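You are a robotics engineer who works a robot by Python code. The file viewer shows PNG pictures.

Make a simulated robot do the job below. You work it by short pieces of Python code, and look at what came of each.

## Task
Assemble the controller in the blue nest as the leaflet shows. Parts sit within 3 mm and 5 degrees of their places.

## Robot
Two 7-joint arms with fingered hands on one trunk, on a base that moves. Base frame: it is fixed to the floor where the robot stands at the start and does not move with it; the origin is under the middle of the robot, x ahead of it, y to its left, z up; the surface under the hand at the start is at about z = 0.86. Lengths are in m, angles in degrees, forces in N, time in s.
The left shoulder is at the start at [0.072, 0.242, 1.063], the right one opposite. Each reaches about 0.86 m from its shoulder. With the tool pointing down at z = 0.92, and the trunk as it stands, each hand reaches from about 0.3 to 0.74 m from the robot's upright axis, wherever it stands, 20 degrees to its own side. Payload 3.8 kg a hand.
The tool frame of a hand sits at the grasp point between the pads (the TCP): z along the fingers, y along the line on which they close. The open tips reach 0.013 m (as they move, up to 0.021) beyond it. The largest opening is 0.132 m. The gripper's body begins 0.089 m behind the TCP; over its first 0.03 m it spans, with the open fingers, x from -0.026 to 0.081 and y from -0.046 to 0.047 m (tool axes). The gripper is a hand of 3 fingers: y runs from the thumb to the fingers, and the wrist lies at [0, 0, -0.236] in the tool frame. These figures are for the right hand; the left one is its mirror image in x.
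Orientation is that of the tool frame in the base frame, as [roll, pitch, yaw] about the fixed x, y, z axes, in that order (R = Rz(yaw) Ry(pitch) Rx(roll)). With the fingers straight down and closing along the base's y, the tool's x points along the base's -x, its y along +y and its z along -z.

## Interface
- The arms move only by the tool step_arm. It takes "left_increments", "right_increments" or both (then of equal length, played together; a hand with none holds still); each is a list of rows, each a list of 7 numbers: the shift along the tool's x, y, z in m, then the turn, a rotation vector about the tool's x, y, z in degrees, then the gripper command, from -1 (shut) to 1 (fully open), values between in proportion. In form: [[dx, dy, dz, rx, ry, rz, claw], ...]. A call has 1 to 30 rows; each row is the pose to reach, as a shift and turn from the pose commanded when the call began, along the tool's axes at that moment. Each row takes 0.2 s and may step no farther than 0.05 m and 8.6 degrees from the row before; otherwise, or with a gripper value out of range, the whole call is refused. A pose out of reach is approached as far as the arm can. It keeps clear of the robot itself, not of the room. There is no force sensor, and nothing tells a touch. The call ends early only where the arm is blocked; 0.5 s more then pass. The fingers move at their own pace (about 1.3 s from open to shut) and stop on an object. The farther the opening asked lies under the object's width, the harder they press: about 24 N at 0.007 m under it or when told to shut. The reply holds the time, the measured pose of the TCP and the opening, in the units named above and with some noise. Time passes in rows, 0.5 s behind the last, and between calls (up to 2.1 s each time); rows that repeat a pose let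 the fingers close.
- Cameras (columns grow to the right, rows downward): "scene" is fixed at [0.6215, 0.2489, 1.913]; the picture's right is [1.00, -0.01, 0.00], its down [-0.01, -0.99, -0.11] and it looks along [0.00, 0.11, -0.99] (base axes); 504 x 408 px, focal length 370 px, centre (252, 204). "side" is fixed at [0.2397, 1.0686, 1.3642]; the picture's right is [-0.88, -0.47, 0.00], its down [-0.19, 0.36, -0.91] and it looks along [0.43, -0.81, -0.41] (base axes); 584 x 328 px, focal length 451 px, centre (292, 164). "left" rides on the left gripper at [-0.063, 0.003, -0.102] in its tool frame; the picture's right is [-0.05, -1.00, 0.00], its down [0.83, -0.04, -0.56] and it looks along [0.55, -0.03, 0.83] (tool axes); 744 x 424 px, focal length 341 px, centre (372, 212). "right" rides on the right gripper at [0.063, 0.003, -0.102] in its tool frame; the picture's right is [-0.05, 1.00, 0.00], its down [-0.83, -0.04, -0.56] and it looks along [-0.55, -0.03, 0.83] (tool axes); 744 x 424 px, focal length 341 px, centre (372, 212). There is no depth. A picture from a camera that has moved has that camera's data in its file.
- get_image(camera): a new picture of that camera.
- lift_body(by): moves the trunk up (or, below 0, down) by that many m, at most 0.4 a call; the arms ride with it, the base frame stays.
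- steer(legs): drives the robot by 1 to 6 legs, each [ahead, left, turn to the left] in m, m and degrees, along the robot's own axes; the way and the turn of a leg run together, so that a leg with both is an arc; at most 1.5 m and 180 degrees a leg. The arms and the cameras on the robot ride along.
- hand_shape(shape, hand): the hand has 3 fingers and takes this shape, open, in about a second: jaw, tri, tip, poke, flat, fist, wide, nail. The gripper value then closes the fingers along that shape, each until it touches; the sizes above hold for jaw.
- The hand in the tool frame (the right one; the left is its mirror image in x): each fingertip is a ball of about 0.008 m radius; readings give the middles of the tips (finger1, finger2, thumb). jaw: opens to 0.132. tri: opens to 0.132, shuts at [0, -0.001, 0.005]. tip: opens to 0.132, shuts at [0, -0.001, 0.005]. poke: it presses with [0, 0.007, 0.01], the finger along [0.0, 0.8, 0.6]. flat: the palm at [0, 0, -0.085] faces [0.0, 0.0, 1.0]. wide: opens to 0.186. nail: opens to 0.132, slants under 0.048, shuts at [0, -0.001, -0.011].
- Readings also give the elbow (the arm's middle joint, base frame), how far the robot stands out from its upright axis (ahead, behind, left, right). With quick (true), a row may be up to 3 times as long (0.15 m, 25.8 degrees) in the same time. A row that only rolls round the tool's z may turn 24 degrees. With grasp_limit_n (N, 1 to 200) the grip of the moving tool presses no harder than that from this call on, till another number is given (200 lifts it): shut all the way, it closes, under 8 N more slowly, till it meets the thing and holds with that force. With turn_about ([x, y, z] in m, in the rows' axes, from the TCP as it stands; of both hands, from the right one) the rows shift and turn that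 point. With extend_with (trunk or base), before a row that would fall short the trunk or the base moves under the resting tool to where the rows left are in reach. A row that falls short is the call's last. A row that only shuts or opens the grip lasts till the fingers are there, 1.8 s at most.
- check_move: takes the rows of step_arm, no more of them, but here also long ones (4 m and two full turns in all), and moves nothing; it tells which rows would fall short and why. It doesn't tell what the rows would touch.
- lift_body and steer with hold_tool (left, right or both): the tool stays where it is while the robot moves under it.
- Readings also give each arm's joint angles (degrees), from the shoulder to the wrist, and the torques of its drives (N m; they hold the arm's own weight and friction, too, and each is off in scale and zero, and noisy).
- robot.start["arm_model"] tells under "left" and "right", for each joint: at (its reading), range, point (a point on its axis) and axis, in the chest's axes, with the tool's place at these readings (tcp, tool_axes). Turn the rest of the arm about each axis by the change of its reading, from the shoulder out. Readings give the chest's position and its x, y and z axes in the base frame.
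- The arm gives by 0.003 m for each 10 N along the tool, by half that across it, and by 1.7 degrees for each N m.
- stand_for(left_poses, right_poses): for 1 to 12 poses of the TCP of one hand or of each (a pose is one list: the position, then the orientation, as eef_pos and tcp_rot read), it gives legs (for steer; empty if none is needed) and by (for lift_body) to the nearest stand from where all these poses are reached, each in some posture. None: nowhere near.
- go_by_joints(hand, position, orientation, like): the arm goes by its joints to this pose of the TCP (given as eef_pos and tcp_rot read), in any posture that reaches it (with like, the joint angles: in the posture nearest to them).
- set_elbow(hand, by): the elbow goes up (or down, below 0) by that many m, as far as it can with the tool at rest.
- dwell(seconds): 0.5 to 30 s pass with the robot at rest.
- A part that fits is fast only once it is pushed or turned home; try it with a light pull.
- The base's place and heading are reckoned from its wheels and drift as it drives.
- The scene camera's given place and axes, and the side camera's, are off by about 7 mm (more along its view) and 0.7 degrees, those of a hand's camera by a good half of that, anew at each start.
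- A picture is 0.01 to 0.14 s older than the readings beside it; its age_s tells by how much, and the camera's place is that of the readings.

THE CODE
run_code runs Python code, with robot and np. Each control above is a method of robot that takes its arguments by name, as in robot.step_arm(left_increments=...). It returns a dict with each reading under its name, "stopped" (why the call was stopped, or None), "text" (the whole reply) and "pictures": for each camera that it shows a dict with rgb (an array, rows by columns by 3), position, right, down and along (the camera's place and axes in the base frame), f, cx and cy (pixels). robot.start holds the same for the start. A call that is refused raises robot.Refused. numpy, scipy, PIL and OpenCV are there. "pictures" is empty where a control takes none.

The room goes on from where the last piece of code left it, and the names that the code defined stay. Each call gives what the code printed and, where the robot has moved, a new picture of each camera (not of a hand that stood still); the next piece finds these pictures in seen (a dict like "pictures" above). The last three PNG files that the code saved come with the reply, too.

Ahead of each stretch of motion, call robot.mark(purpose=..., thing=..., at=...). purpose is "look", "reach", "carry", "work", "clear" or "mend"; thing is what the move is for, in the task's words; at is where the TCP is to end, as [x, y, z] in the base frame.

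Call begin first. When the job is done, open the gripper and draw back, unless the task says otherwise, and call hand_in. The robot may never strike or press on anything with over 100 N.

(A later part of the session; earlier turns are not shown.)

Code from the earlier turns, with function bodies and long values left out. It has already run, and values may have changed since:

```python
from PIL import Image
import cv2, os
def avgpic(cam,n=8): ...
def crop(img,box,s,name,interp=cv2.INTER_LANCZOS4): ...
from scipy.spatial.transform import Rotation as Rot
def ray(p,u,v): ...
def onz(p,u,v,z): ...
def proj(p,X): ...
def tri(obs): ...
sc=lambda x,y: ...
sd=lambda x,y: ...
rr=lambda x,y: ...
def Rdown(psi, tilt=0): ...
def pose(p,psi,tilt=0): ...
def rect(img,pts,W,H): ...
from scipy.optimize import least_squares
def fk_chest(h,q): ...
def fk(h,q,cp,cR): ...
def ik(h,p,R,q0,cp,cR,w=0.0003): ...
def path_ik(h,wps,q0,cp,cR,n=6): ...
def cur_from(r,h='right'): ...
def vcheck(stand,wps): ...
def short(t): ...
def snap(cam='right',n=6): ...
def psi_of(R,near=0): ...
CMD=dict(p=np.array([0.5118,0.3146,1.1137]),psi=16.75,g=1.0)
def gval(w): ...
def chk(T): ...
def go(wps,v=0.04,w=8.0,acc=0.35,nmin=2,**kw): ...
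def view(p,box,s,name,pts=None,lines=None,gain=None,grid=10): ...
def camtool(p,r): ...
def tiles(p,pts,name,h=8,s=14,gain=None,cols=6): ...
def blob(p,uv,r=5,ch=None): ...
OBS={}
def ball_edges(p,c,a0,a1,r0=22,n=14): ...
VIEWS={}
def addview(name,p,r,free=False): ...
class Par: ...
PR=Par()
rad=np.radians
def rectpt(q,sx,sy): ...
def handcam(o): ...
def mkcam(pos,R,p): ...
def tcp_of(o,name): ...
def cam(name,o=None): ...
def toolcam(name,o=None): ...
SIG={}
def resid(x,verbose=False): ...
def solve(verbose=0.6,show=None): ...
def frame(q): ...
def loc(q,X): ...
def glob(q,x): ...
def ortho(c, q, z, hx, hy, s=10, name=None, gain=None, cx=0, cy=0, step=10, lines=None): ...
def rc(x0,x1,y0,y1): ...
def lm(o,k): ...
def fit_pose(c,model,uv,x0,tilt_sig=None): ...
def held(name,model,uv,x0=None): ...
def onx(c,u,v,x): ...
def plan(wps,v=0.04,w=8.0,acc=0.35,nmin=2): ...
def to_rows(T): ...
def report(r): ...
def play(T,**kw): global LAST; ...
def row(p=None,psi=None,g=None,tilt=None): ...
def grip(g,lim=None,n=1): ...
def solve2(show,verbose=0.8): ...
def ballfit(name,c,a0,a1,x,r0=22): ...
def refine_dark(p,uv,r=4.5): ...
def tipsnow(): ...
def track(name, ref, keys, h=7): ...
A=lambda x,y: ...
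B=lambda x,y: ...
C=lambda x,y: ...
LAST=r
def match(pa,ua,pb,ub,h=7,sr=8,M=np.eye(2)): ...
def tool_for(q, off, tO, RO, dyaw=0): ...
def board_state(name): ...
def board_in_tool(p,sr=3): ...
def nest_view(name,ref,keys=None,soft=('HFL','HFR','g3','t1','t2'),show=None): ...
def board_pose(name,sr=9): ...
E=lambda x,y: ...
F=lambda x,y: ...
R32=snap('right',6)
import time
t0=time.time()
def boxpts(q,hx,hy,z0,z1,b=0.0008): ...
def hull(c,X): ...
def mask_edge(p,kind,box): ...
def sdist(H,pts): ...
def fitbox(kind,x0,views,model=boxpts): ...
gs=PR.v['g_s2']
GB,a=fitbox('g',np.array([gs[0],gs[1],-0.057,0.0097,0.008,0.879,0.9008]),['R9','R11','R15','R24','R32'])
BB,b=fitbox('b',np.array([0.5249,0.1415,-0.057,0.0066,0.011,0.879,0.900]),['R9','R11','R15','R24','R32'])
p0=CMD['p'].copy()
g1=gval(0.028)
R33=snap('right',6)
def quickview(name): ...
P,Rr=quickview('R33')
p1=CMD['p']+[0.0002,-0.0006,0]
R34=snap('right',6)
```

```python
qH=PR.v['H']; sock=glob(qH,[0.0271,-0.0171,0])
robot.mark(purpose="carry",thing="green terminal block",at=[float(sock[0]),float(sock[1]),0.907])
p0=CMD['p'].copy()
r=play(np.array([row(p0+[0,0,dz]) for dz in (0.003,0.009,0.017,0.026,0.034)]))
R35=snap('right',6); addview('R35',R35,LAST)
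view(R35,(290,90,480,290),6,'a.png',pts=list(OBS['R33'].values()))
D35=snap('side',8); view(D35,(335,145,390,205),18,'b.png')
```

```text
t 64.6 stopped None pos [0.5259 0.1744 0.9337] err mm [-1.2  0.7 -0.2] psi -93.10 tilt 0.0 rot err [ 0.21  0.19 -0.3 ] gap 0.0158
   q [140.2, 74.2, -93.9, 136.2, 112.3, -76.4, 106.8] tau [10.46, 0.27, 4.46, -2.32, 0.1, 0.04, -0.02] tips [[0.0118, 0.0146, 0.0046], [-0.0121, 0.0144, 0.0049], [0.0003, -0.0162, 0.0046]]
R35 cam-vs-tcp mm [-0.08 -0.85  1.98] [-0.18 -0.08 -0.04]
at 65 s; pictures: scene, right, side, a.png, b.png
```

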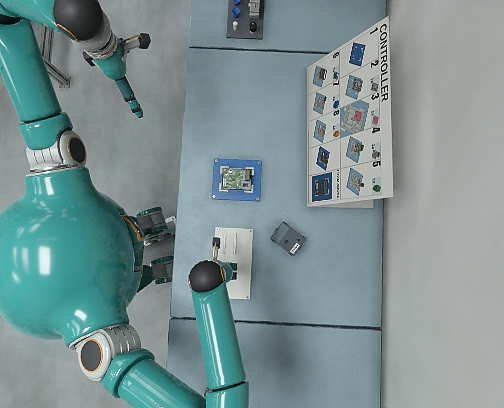

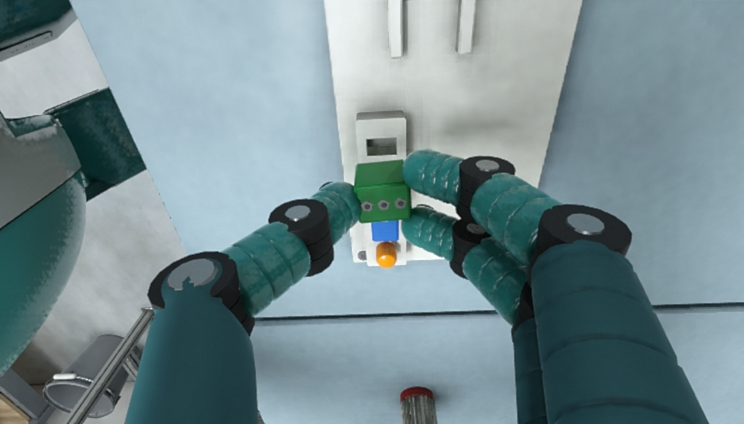

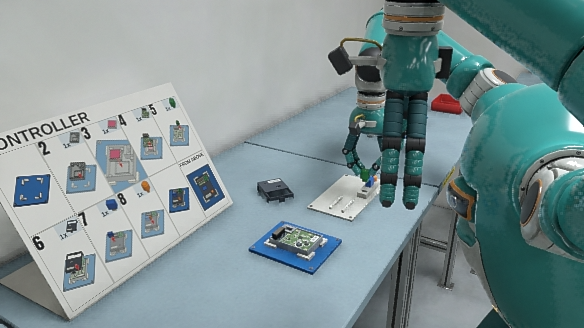

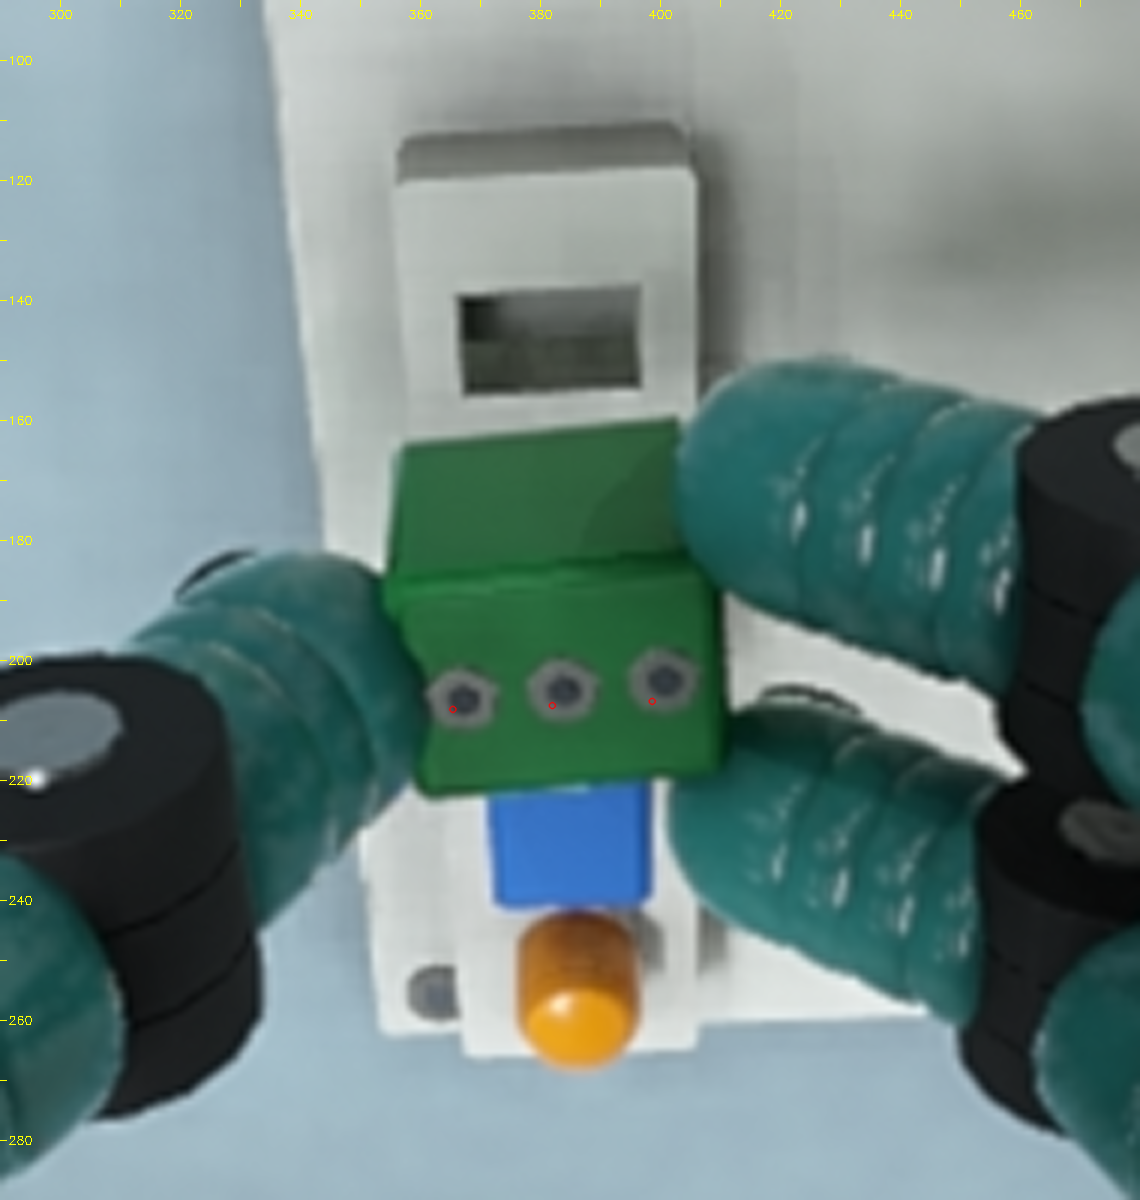

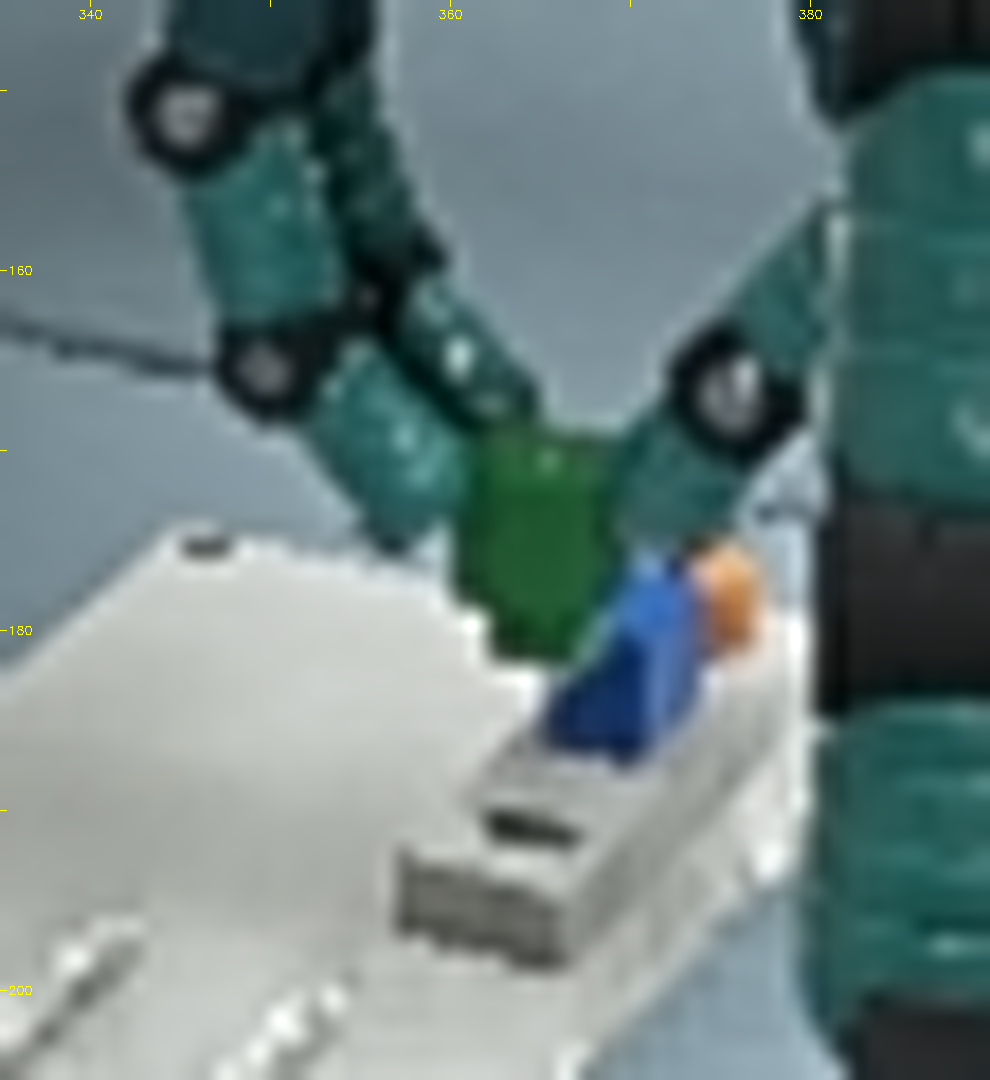

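```python
OBS['R35']={'t4':(363.4,255.8)}
P,Rr=quickview('R35')
qg=np.array([GB[0],GB[1],GB[6],GB[2]])
GS=np.array([loc(qg,PR.v[k]) for k in ('g_s1','g_s2','g_s3')]); print(GS*1000)
GM=boxpts([0,0,0,0],GB[3],GB[4],GB[5]-GB[6],0)
def green_in_tool(p,g0,prior=3):
    tc=toolcam('R35'); uv=np.array([refine_dark(p,u,3.8) for u in g0])
    e=mask_edge(p,'g',(345,150,420,232))
    # keep only edges seen against the background: the lower near edge, the far top edge, the short left side
    keep=((e[:,1]<168)&(e[:,0]>361)&(e[:,0]<399))|((e[:,1]>216)&(e[:,0]>366)&(e[:,0]<400))|((e[:,1]>167)&(e[:,1]<181)&(e[:,0]<362))
    e=e[keep]
    R0_=Rdown(-90).inv()
    def pose(x): return x[:3],Rot.from_rotvec(x[3:])*R0_
    def f(y):
        x=(y-1)*1e-3; t,R=pose(x)
        return np.r_[(proj(tc,R.apply(GS)+t)-uv).ravel()/0.25,sdist(hull(tc,R.apply(GM)+t),e)/0.9,x[3:5]/rad(prior),(x[2]-0.001)/0.0007]
    s=least_squares(f,np.ones(6),diff_step=0.02,loss='soft_l1'); x=(s.x-1)*1e-3; t,R=pose(x)
    print('green in tool',t*1000,np.degrees(x[3:]),'rms',s.fun.std(),len(e),'peg tip',(t+R.apply([0,0,-0.029]))*1000)
    return t,R,view(p,(335,140,430,240),7,None,lines=[hull(tc,R.apply(GM)+t)],pts=list(uv)+list(e),grid=0)
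G33=[tuple(OBS['R33'][k]) for k in ('g_s1','g_s2','g_s3')]
t,R,a=green_in_tool(R33,G33)
G35=[(367.2,206.7),(383.9,205),(400.8,203.3)]
tG,RG,b=green_in_tool(R35,G35)
Image.fromarray(np.hstack([a,b])).save('a.png')
ortho(cam('R35'),qg,0.8795,15,15,25,'b.png',step=5)
ortho(cam('R31'),PR.v['H'],PR.v['H'][2],15,15,25,'c.png',cx=27,cy=-17,step=5,lines=[rc(19.2,35,-21.5,-12.8)])
```

```text
R35 d [-0.17  0.11 -0.07  0.16  0.12 -0.19] res px {} n 1
[[-5.9721  0.0924  0.0896]
 [ 0.0416  0.0447  0.1024]
 [ 6.0541  0.0367  0.1277]]
green in tool [ 2.3009 -0.2274 -4.2008] [-1.1876 -1.775  -1.0264] rms 1.3166326687212364 43 peg tip [ 1.4081  0.3815 24.7791]
green in tool [0.1864 0.4839 0.7415] [ 1.0304  0.1484 -2.9758] rms 0.23878966286931397 43 peg tip [ 0.2479 -0.0393 29.7368]
at 65 s; pictures: a.png, b.png, c.png
```

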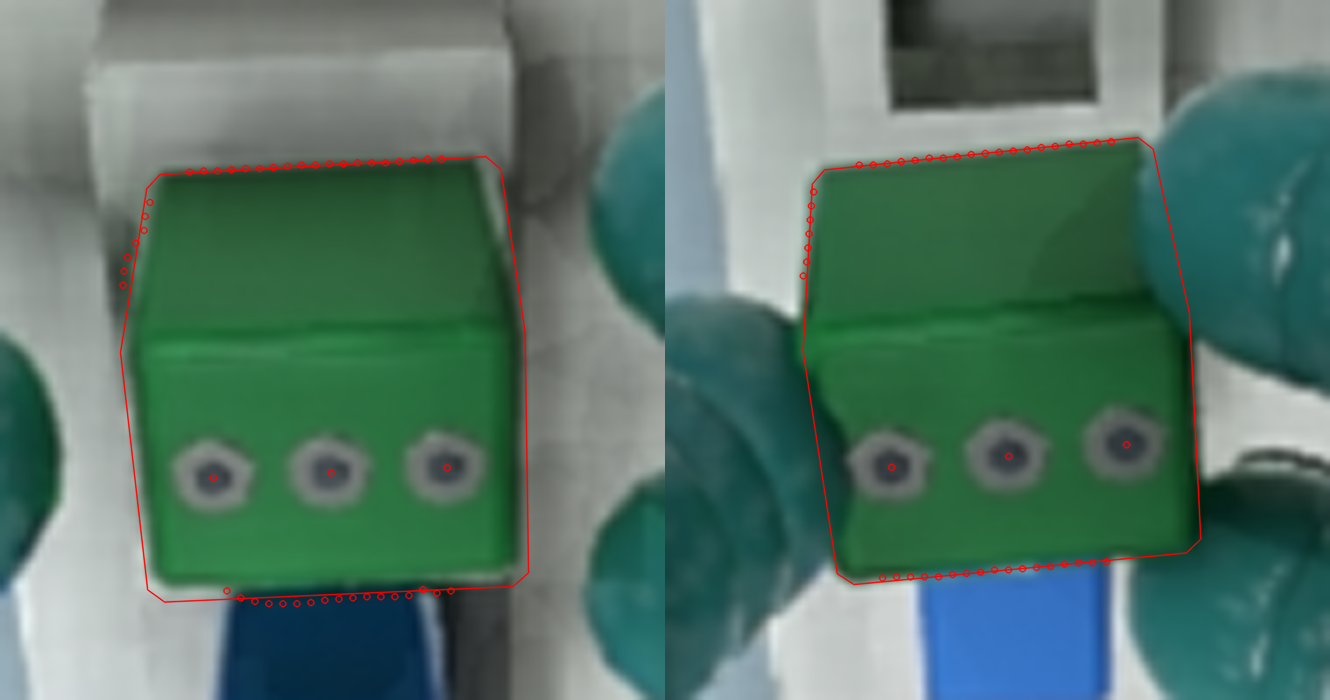

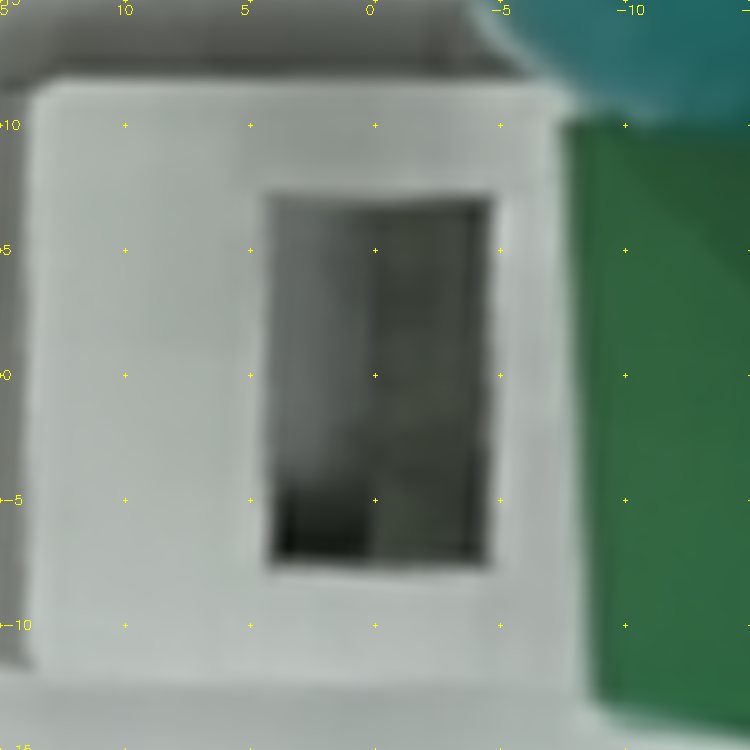

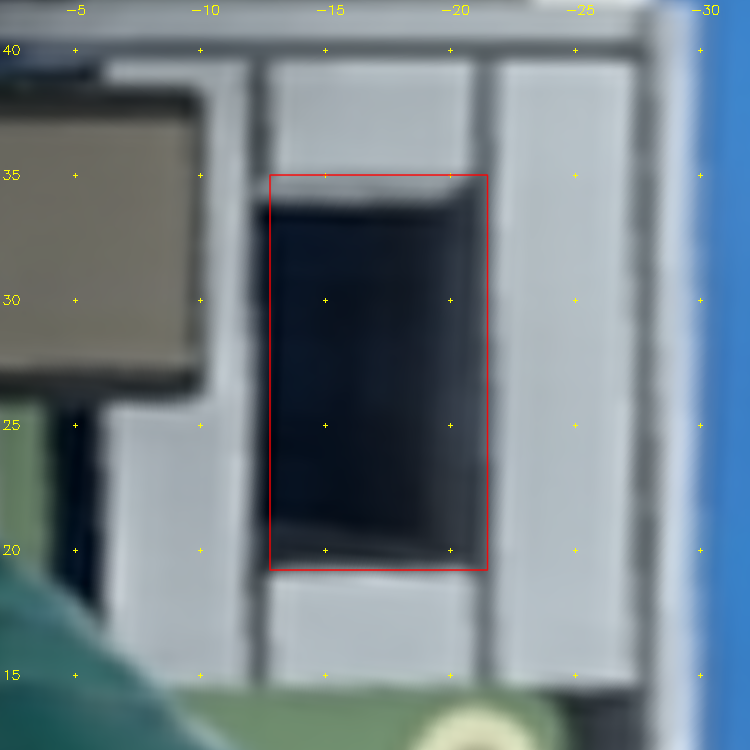

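```python
qH=PR.v['H']; tipG=tG+RG.apply([0,0,-0.029])
tgt,ps=tool_for(qH,[0.0271,-0.0168,0.005],tipG,RG); print(tgt,ps)
p0=CMD['p'].copy()
r=go([([0.565,0.29,0.945],None,None),(tgt+[-0.003,-0.012,0.012],ps,None),(tgt,ps,None)],v=0.03,acc=0.3)
R36=snap('right',6); addview('R36',R36,LAST); c36=cam('R36')
view(R36,(130,0,500,290),4,'a.png',pts=[proj(c36,lm(PR.v,k)) for k in ('HNL','HNR','HFL','HFR','g1','g2','g3','g4','n1','n2','n3','n4')]+G35)
```

```text
[0.5997 0.4069 0.9202] -96.28510082918334
11 rows
t 67.1 stopped None pos [0.6004 0.4065 0.9209] err mm [ 0.7 -0.4  0.7] psi -96.29 tilt 0.0 rot err [-0.2   0.02  0.09] gap 0.0158
   q [136.4, 32.4, -93.0, 84.4, 113.2, -79.5, 99.8] tau [16.29, 4.6, 5.31, -2.03, -0.04, 0.22, 0.07] tips [[0.0118, 0.0146, 0.0046], [-0.0121, 0.0144, 0.0049], [0.0003, -0.0162, 0.0046]]
R36 cam-vs-tcp mm [-1.21  0.27  0.91] [0.02 0.04 0.02]
at 67 s; pictures: scene, right, side, a.png
```

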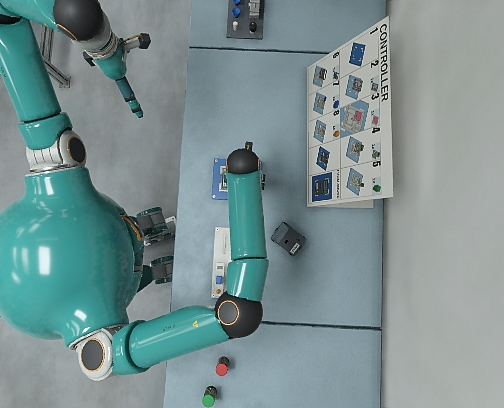

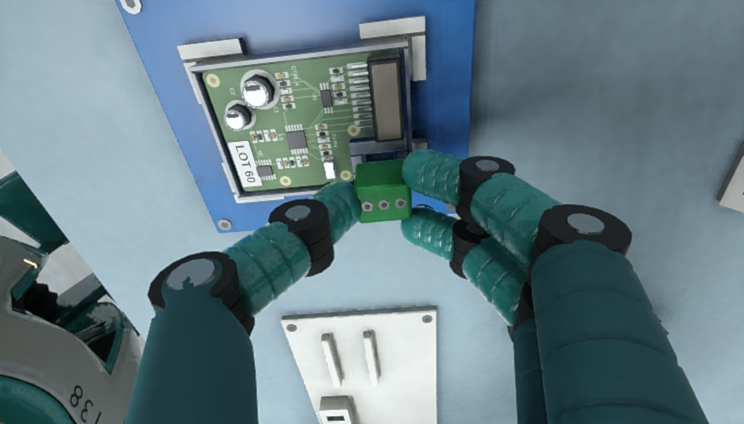

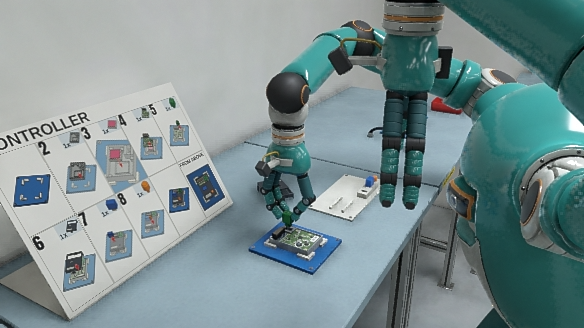

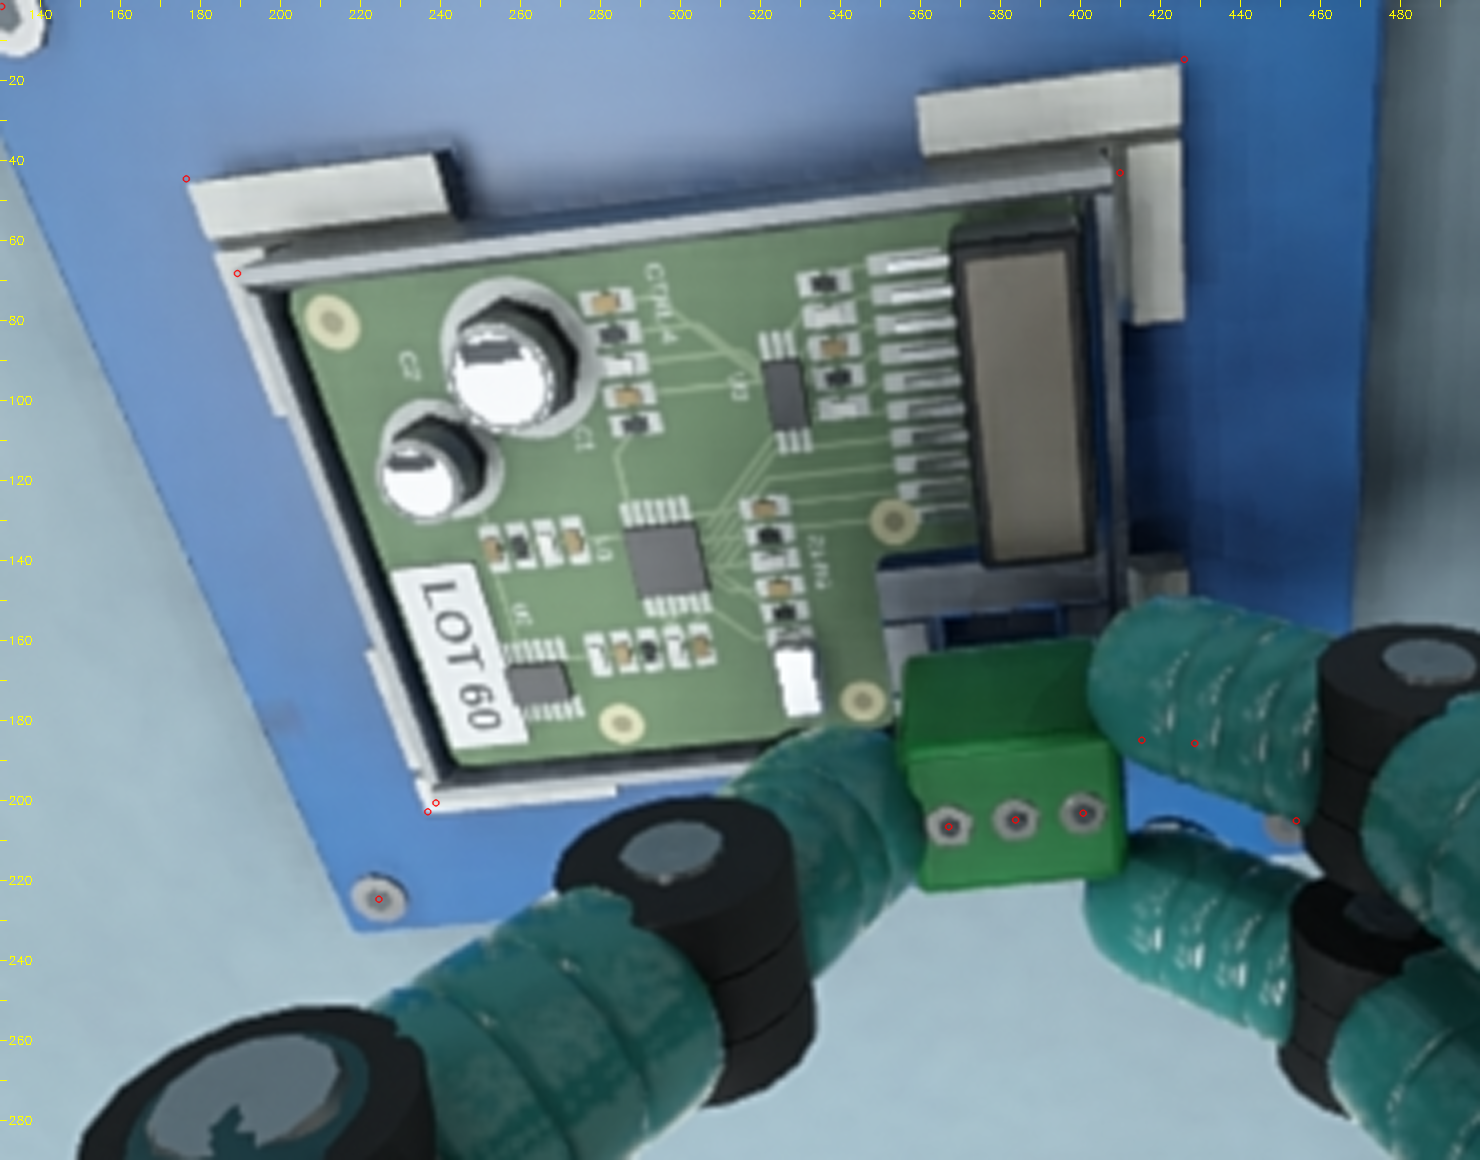

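```python
for k in ('HNL','HFR','HFL'): OBS['R31'].pop(k,None)
OBS['R36']={'n4':refine_dark(R36,(224.5,224.8),3.8),'n1':(131.2,3.0),'g1':(176.4,46),'g2':(425.3,15.4),'g4':(237,203.3),'t1':refine_dark(R36,(292,327.5),3),'t2':refine_dark(R36,(427,319),3)}
SIG[('R36','n1')]=0.8
P,Rr=quickview('R36'); c36=cam('R36')
HC={'NL':((188.4,67.8),(-42.1,30,0)),'FL':((408.2,42.3),(42.1,30,0)),'sockNL':((349.2,142.2),(14.6,-6.6,0)),'inNR':((241,195),(-40.2,-28.2,0))}
tiles(R36,{**OBS['R36'],**{k:v[0] for k,v in HC.items()}},'a.png',h=10,s=11)
def fit_planar(c,feat,q0,zsig=0.0002):
    uv=np.array([f[0] for f in feat]); m=np.array([f[1] for f in feat])/1000
    s=least_squares(lambda x:np.r_[(proj(c,glob(q0[:4]+x,m))-uv).ravel()/0.4,x[2]/zsig],np.zeros(4),x_scale=1e-3,loss='soft_l1')
    print('planar shift',s.x*1000,'res',np.round(s.fun[:-1]*0.4,1)); return q0[:4]+s.x
qH2=fit_planar(c36,list(HC.values()),PR.v['H'])
def tip_state(name,qq,tip,RO,ref):
    P,Rr=tcp_of(PR.v,name); o=loc(qq,P+Rr.apply(tip))*1000; rv=(Rot.from_euler('z',-qq[3])*Rr*RO).as_rotvec(degrees=True)
    print('tcp',P,'cmd',CMD['p'],'tip vs hole',np.round(o-ref,2),'rot',np.round(rv,2)); return (o-ref)/1000,rv
SOCK=np.array([27.1,-17.05,0])
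e,rv=tip_state('R36',qH2,tipG,RG,SOCK)
ortho(c36,qH2,qH2[2],50,38,13,'b.png',lines=[rc(-42.1,42.1,-30,30),rc(14.6,39.7,-27.6,-6.6),rc(19.5,34.7,-21.5,-12.6)])
```

```text
R36 d [ 0.27  0.23  0.11  0.34  1.04 -1.31] res px {} n 7
planar shift [-0.1503  0.6301 -0.0997 -0.2424] res [ 0.1 -0.4  0.1 -0.3 -0.7  0.6  0.1  1.6]
tcp [0.6001 0.4069 0.9215] cmd [0.5997 0.4069 0.9202] tip vs hole [ 0.51 -0.46  6.35] rot [-0.    1.12  0.03]
at 67 s; pictures: a.png, b.png
```

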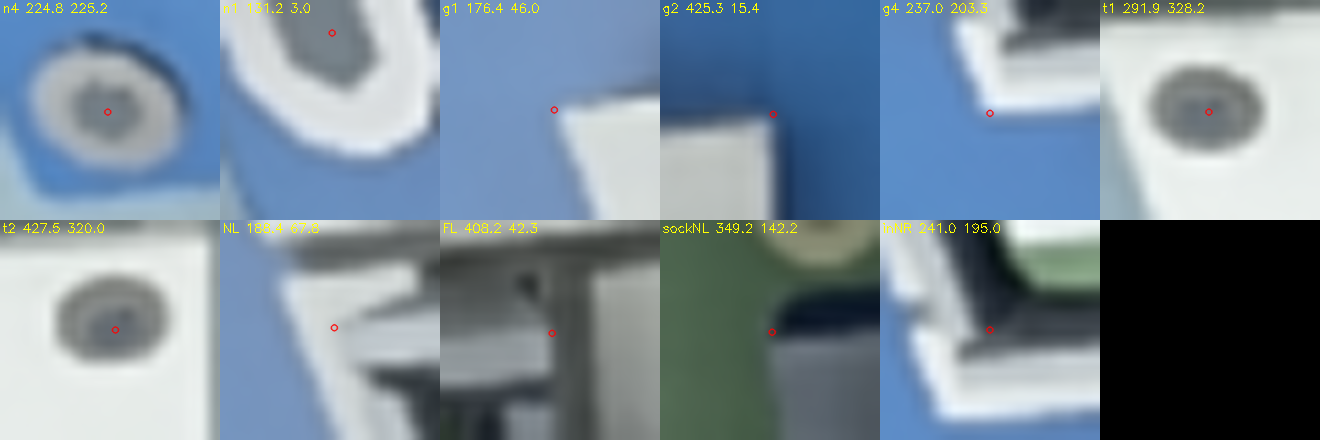

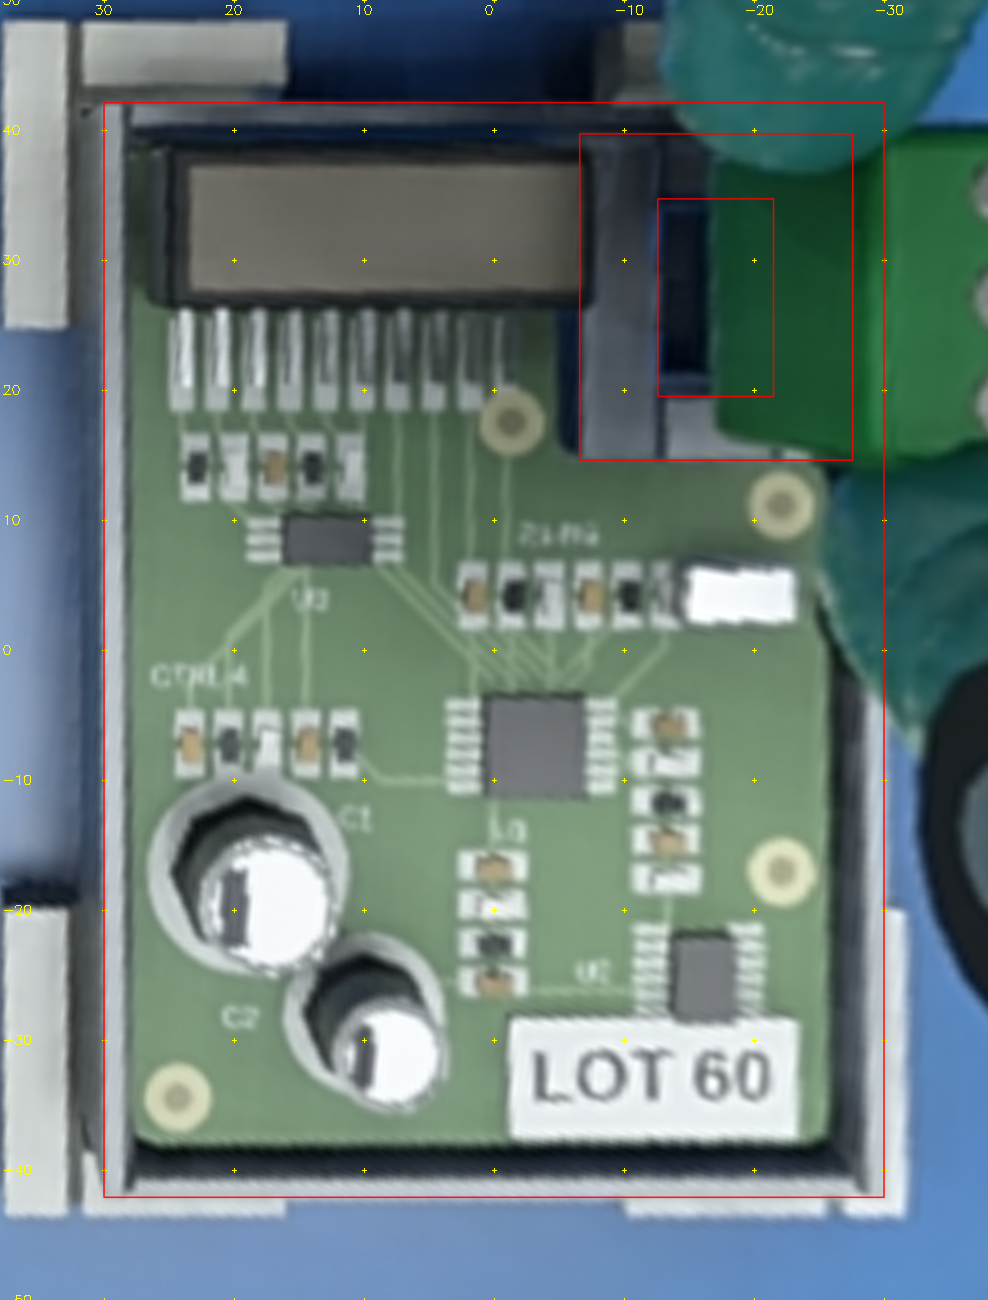

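```python
c36=cam('R36')
for i,(u,z) in enumerate([((213,80.5),-0.0013),((353.6,130.5),-0.0013),((345.7,175.3),-0.0013),((285.3,180.7),-0.0013)]):
    u=refine_dark(R36,u,3.2); PR.add('sb%d'%i,onz(c36,*u,qH2[2]+z)); OBS['R36']['sb%d'%i]=u
p0=CMD['p'].copy(); d=np.array([0.0002,0.0007,-0.0052])
r=play(np.array([row(p0+d*0.55),row(p0+d)]))
def qview(name,ref,keys=None):
    p=snap('right',6); addview(name,p,LAST); OBS[name]=track(name,ref,keys or list(OBS[ref])); quickview(name); return p
R37=qview('R37','R36',['n4','g1','g2','g4','t1','t2','sb0','sb1','sb2','sb3'])
e,rv=tip_state('R37',qH2,tipG,RG,SOCK)
view(R37,(300,110,470,240),8,'a.png',pts=G35)
```

```text
t 67.8 stopped None pos [0.5997 0.4082 0.9158] err mm [-0.2  0.6  0.8] psi -96.29 tilt 0.0 rot err [-0.1   0.01  0.09] gap 0.0158
   q [136.0, 32.2, -93.2, 84.4, 112.8, -79.0, 99.9] tau [16.37, 3.82, 5.26, -2.31, -0.04, 0.18, 0.06] tips [[0.0118, 0.0146, 0.0046], [-0.0121, 0.0144, 0.0049], [0.0003, -0.0162, 0.0046]]
R37 cam-vs-tcp mm [ 0.04 -0.11  1.68] [ 0.03 -0.02 -0.13]
lost sb2 0.51
R37 d [ 0.08 -0.27  0.02  0.26  0.46 -0.09] res px {} n 9
tcp [0.5998 0.4079 0.9167] cmd [0.5999 0.4076 0.915 ] tip vs hole [0.22 0.58 1.55] rot [0.1  1.05 0.03]
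at 68 s; pictures: scene, right, side, a.png
```

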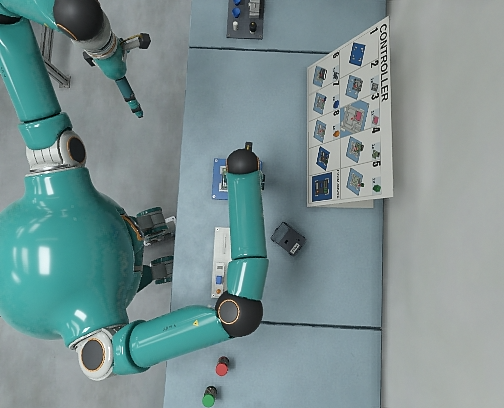

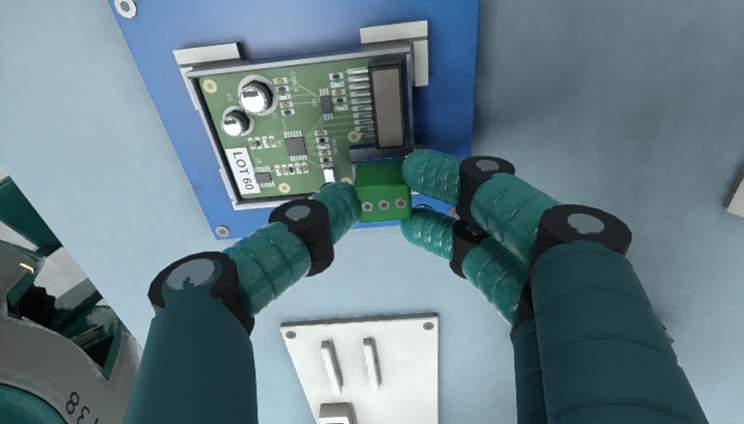

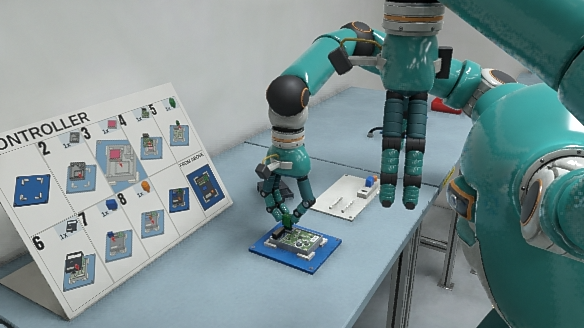

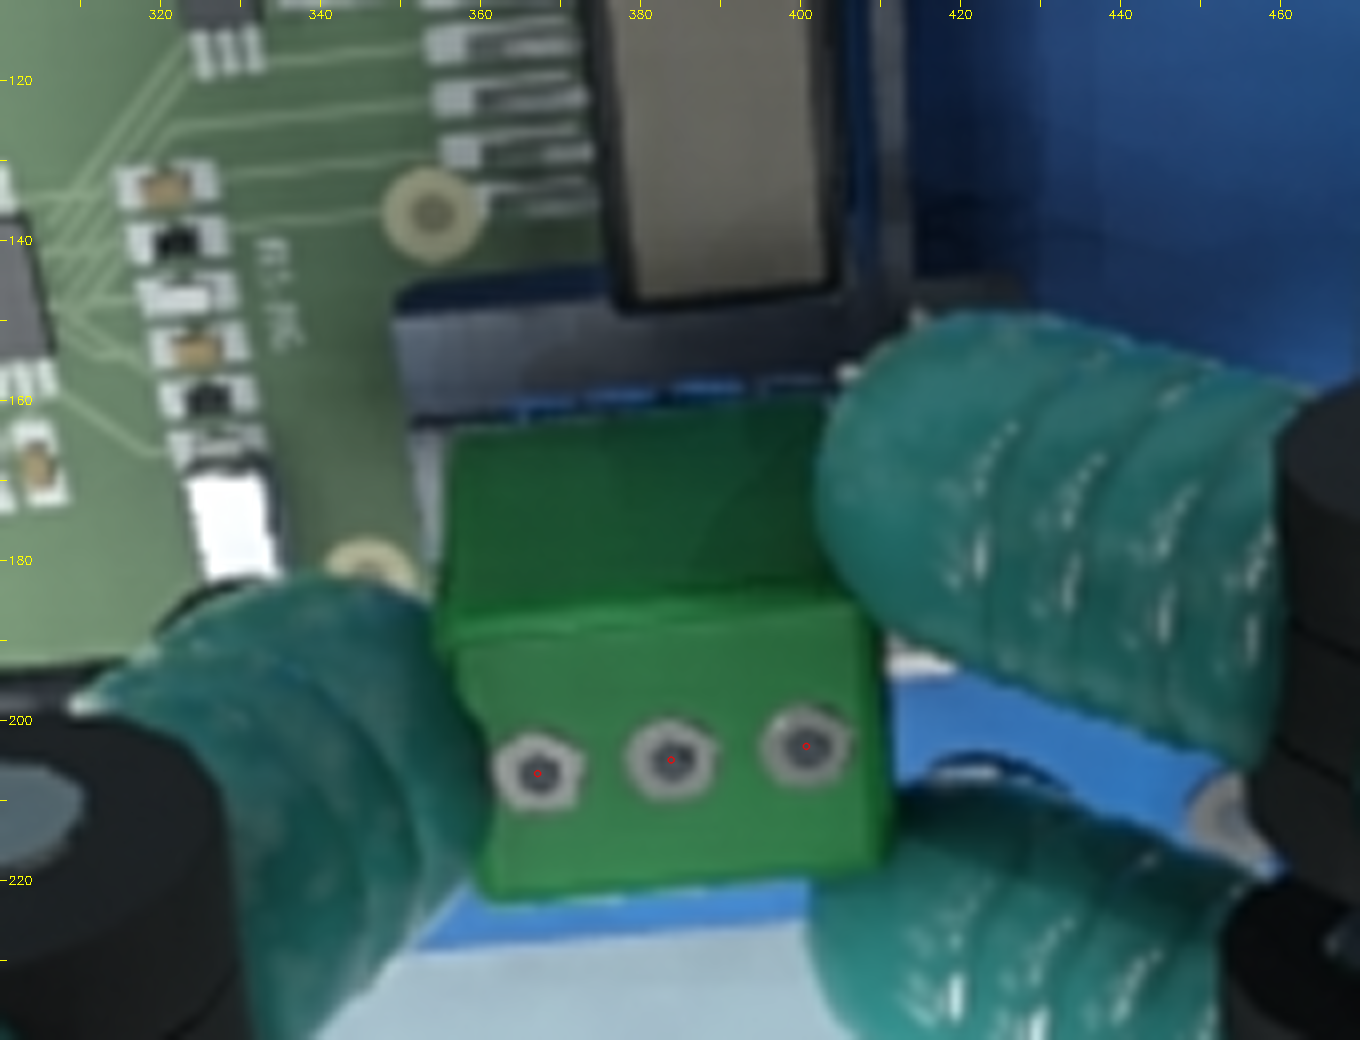

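```python
robot.mark(purpose="work",thing="green terminal block",at=[0.5998,0.4074,0.906])
p0=CMD['p'].copy()
r=play(np.array([row(p0+np.array([-0.0001,-0.0003,0])+[0,0,dz]) for dz in (-0.0015,-0.004,-0.0065,-0.0087)]))
R38=qview('R38','R37')
e,rv=tip_state('R38',qH2,tipG,RG,SOCK)
view(R38,(300,110,470,240),8,'a.png',pts=G35)
```

```text
t 68.9 stopped None pos [0.6002 0.4074 0.9097] err mm [0.4 0.1 3.4] psi -96.29 tilt 0.0 rot err [-0.1   0.01  0.09] gap 0.0158
   q [135.3, 32.1, -93.5, 85.1, 112.0, -78.2, 100.4] tau [16.34, 3.81, 5.34, -1.92, -0.01, 0.18, 0.05] tips [[0.0118, 0.0146, 0.0046], [-0.0121, 0.0144, 0.0049], [0.0003, -0.0162, 0.0046]]
R38 cam-vs-tcp mm [-1.77 -0.37 -1.69] [ 0.07 -0.12  0.06]
R38 d [-0.09 -0.25 -0.6  -0.19  0.68 -1.34] res px {} n 9
tcp [0.5992 0.407  0.9083] cmd [0.5998 0.4073 0.9063] tip vs hole [-0.28 -0.36 -6.85] rot [0.1  1.01 0.05]
at 69 s; pictures: scene, right, side, a.png
```

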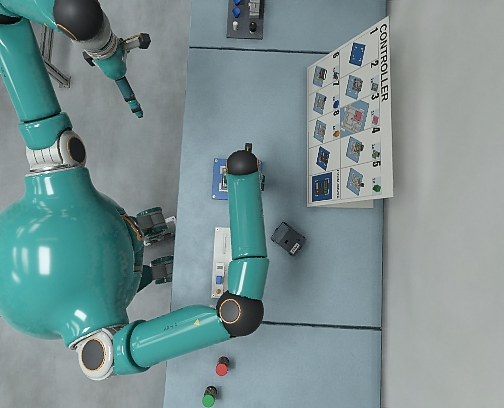

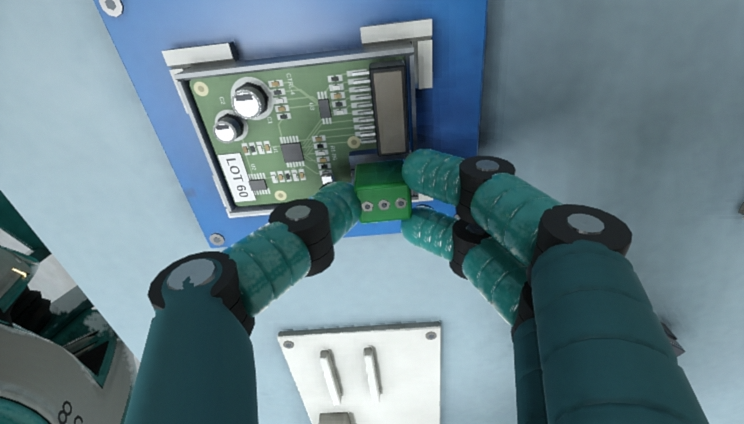

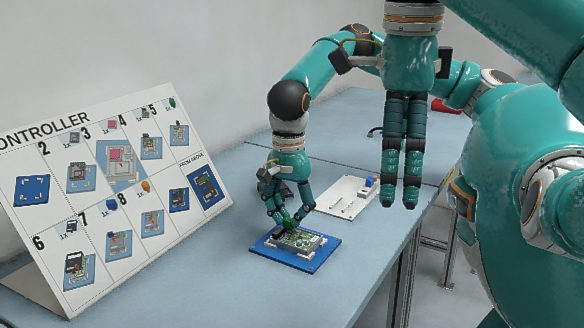

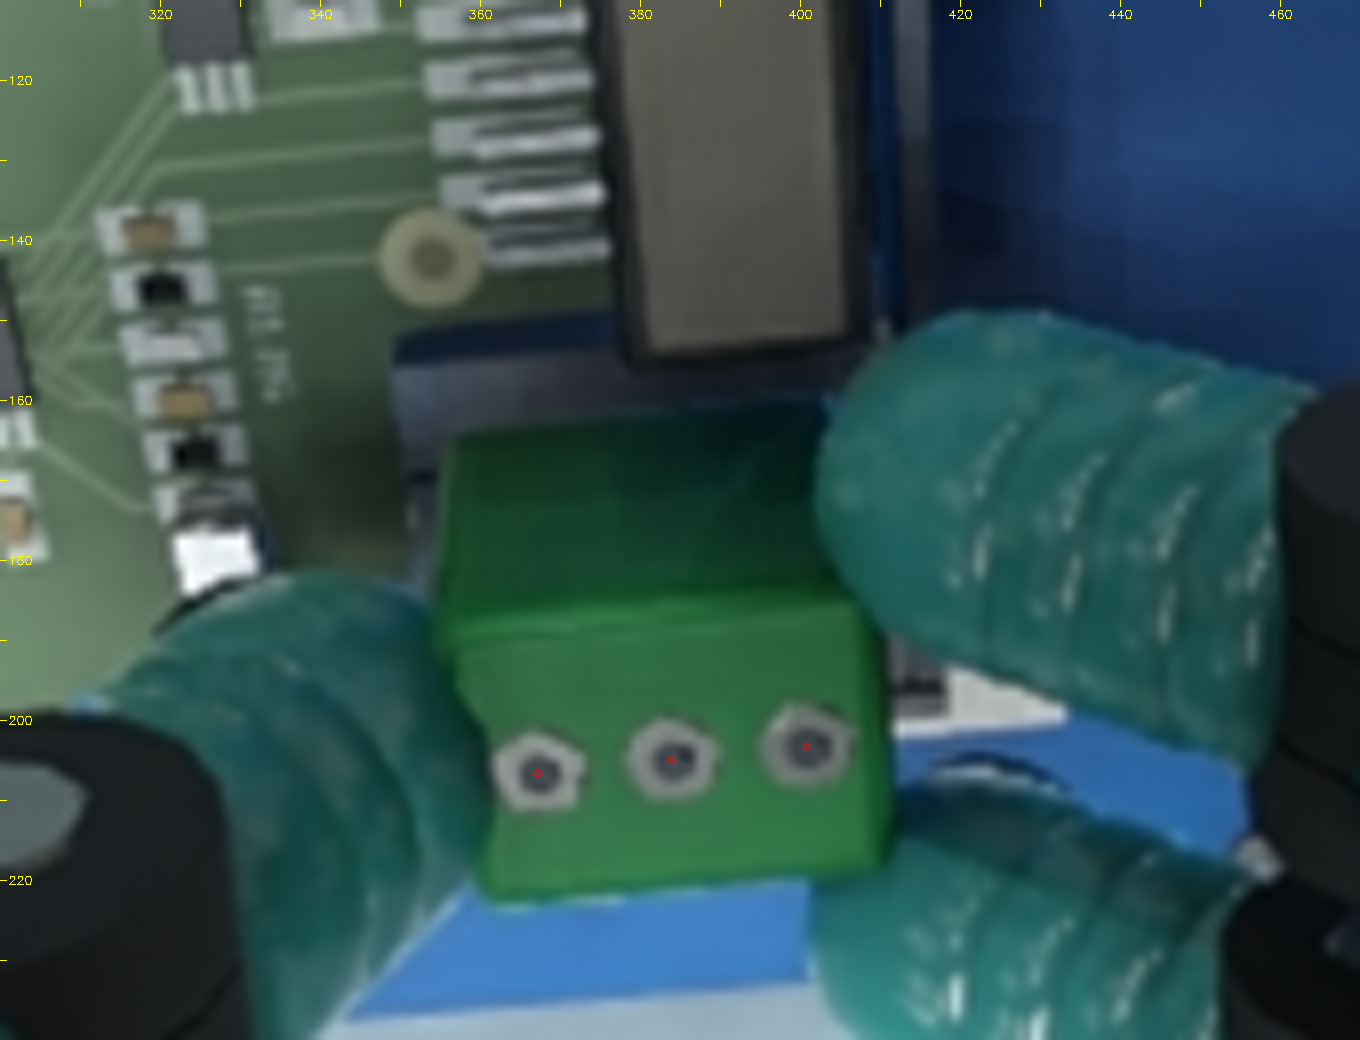

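```python
p0=CMD['p'].copy()
r=play(np.array([row(p0+[0,0,dz]) for dz in (-0.0015,-0.003,-0.0045)]))
R39=qview('R39','R38')
e,rv=tip_state('R39',qH2,tipG,RG,SOCK)
view(R39,(300,110,470,240),8,'a.png',pts=G35)
print([np.round(refine_dark(R39,u,3.8),1) for u in G35])
```

```text
t 69.8 stopped None pos [0.6003 0.4073 0.9056] err mm [0.5 0.  3.8] psi -96.29 tilt 0.0 rot err [-0.01 -0.1   0.19] gap 0.0156
   q [135.0, 32.0, -93.5, 85.0, 111.8, -78.1, 100.5] tau [13.79, 2.68, 4.32, -2.21, -0.18, 0.7, 0.0] tips [[0.0118, 0.0146, 0.0046], [-0.0116, 0.0142, 0.0047], [0.0003, -0.0162, 0.0046]]
R39 cam-vs-tcp mm [-1.03  0.43  0.95] [-0.15 -0.02 -0.2 ]
R39 d [-0.41 -0.57  0.11  1.7   0.13 -0.96] res px {'g1': [0.1, -0.9]} n 9
tcp [0.5994 0.4069 0.9062] cmd [0.5998 0.4073 0.9018] tip vs hole [-0.08 -0.33 -8.92] rot [0.19 0.93 0.04]
[array([366.5, 208.3]), array([383.4, 206.8]), array([400.3, 205.2])]
at 70 s; pictures: scene, side, a.png
```

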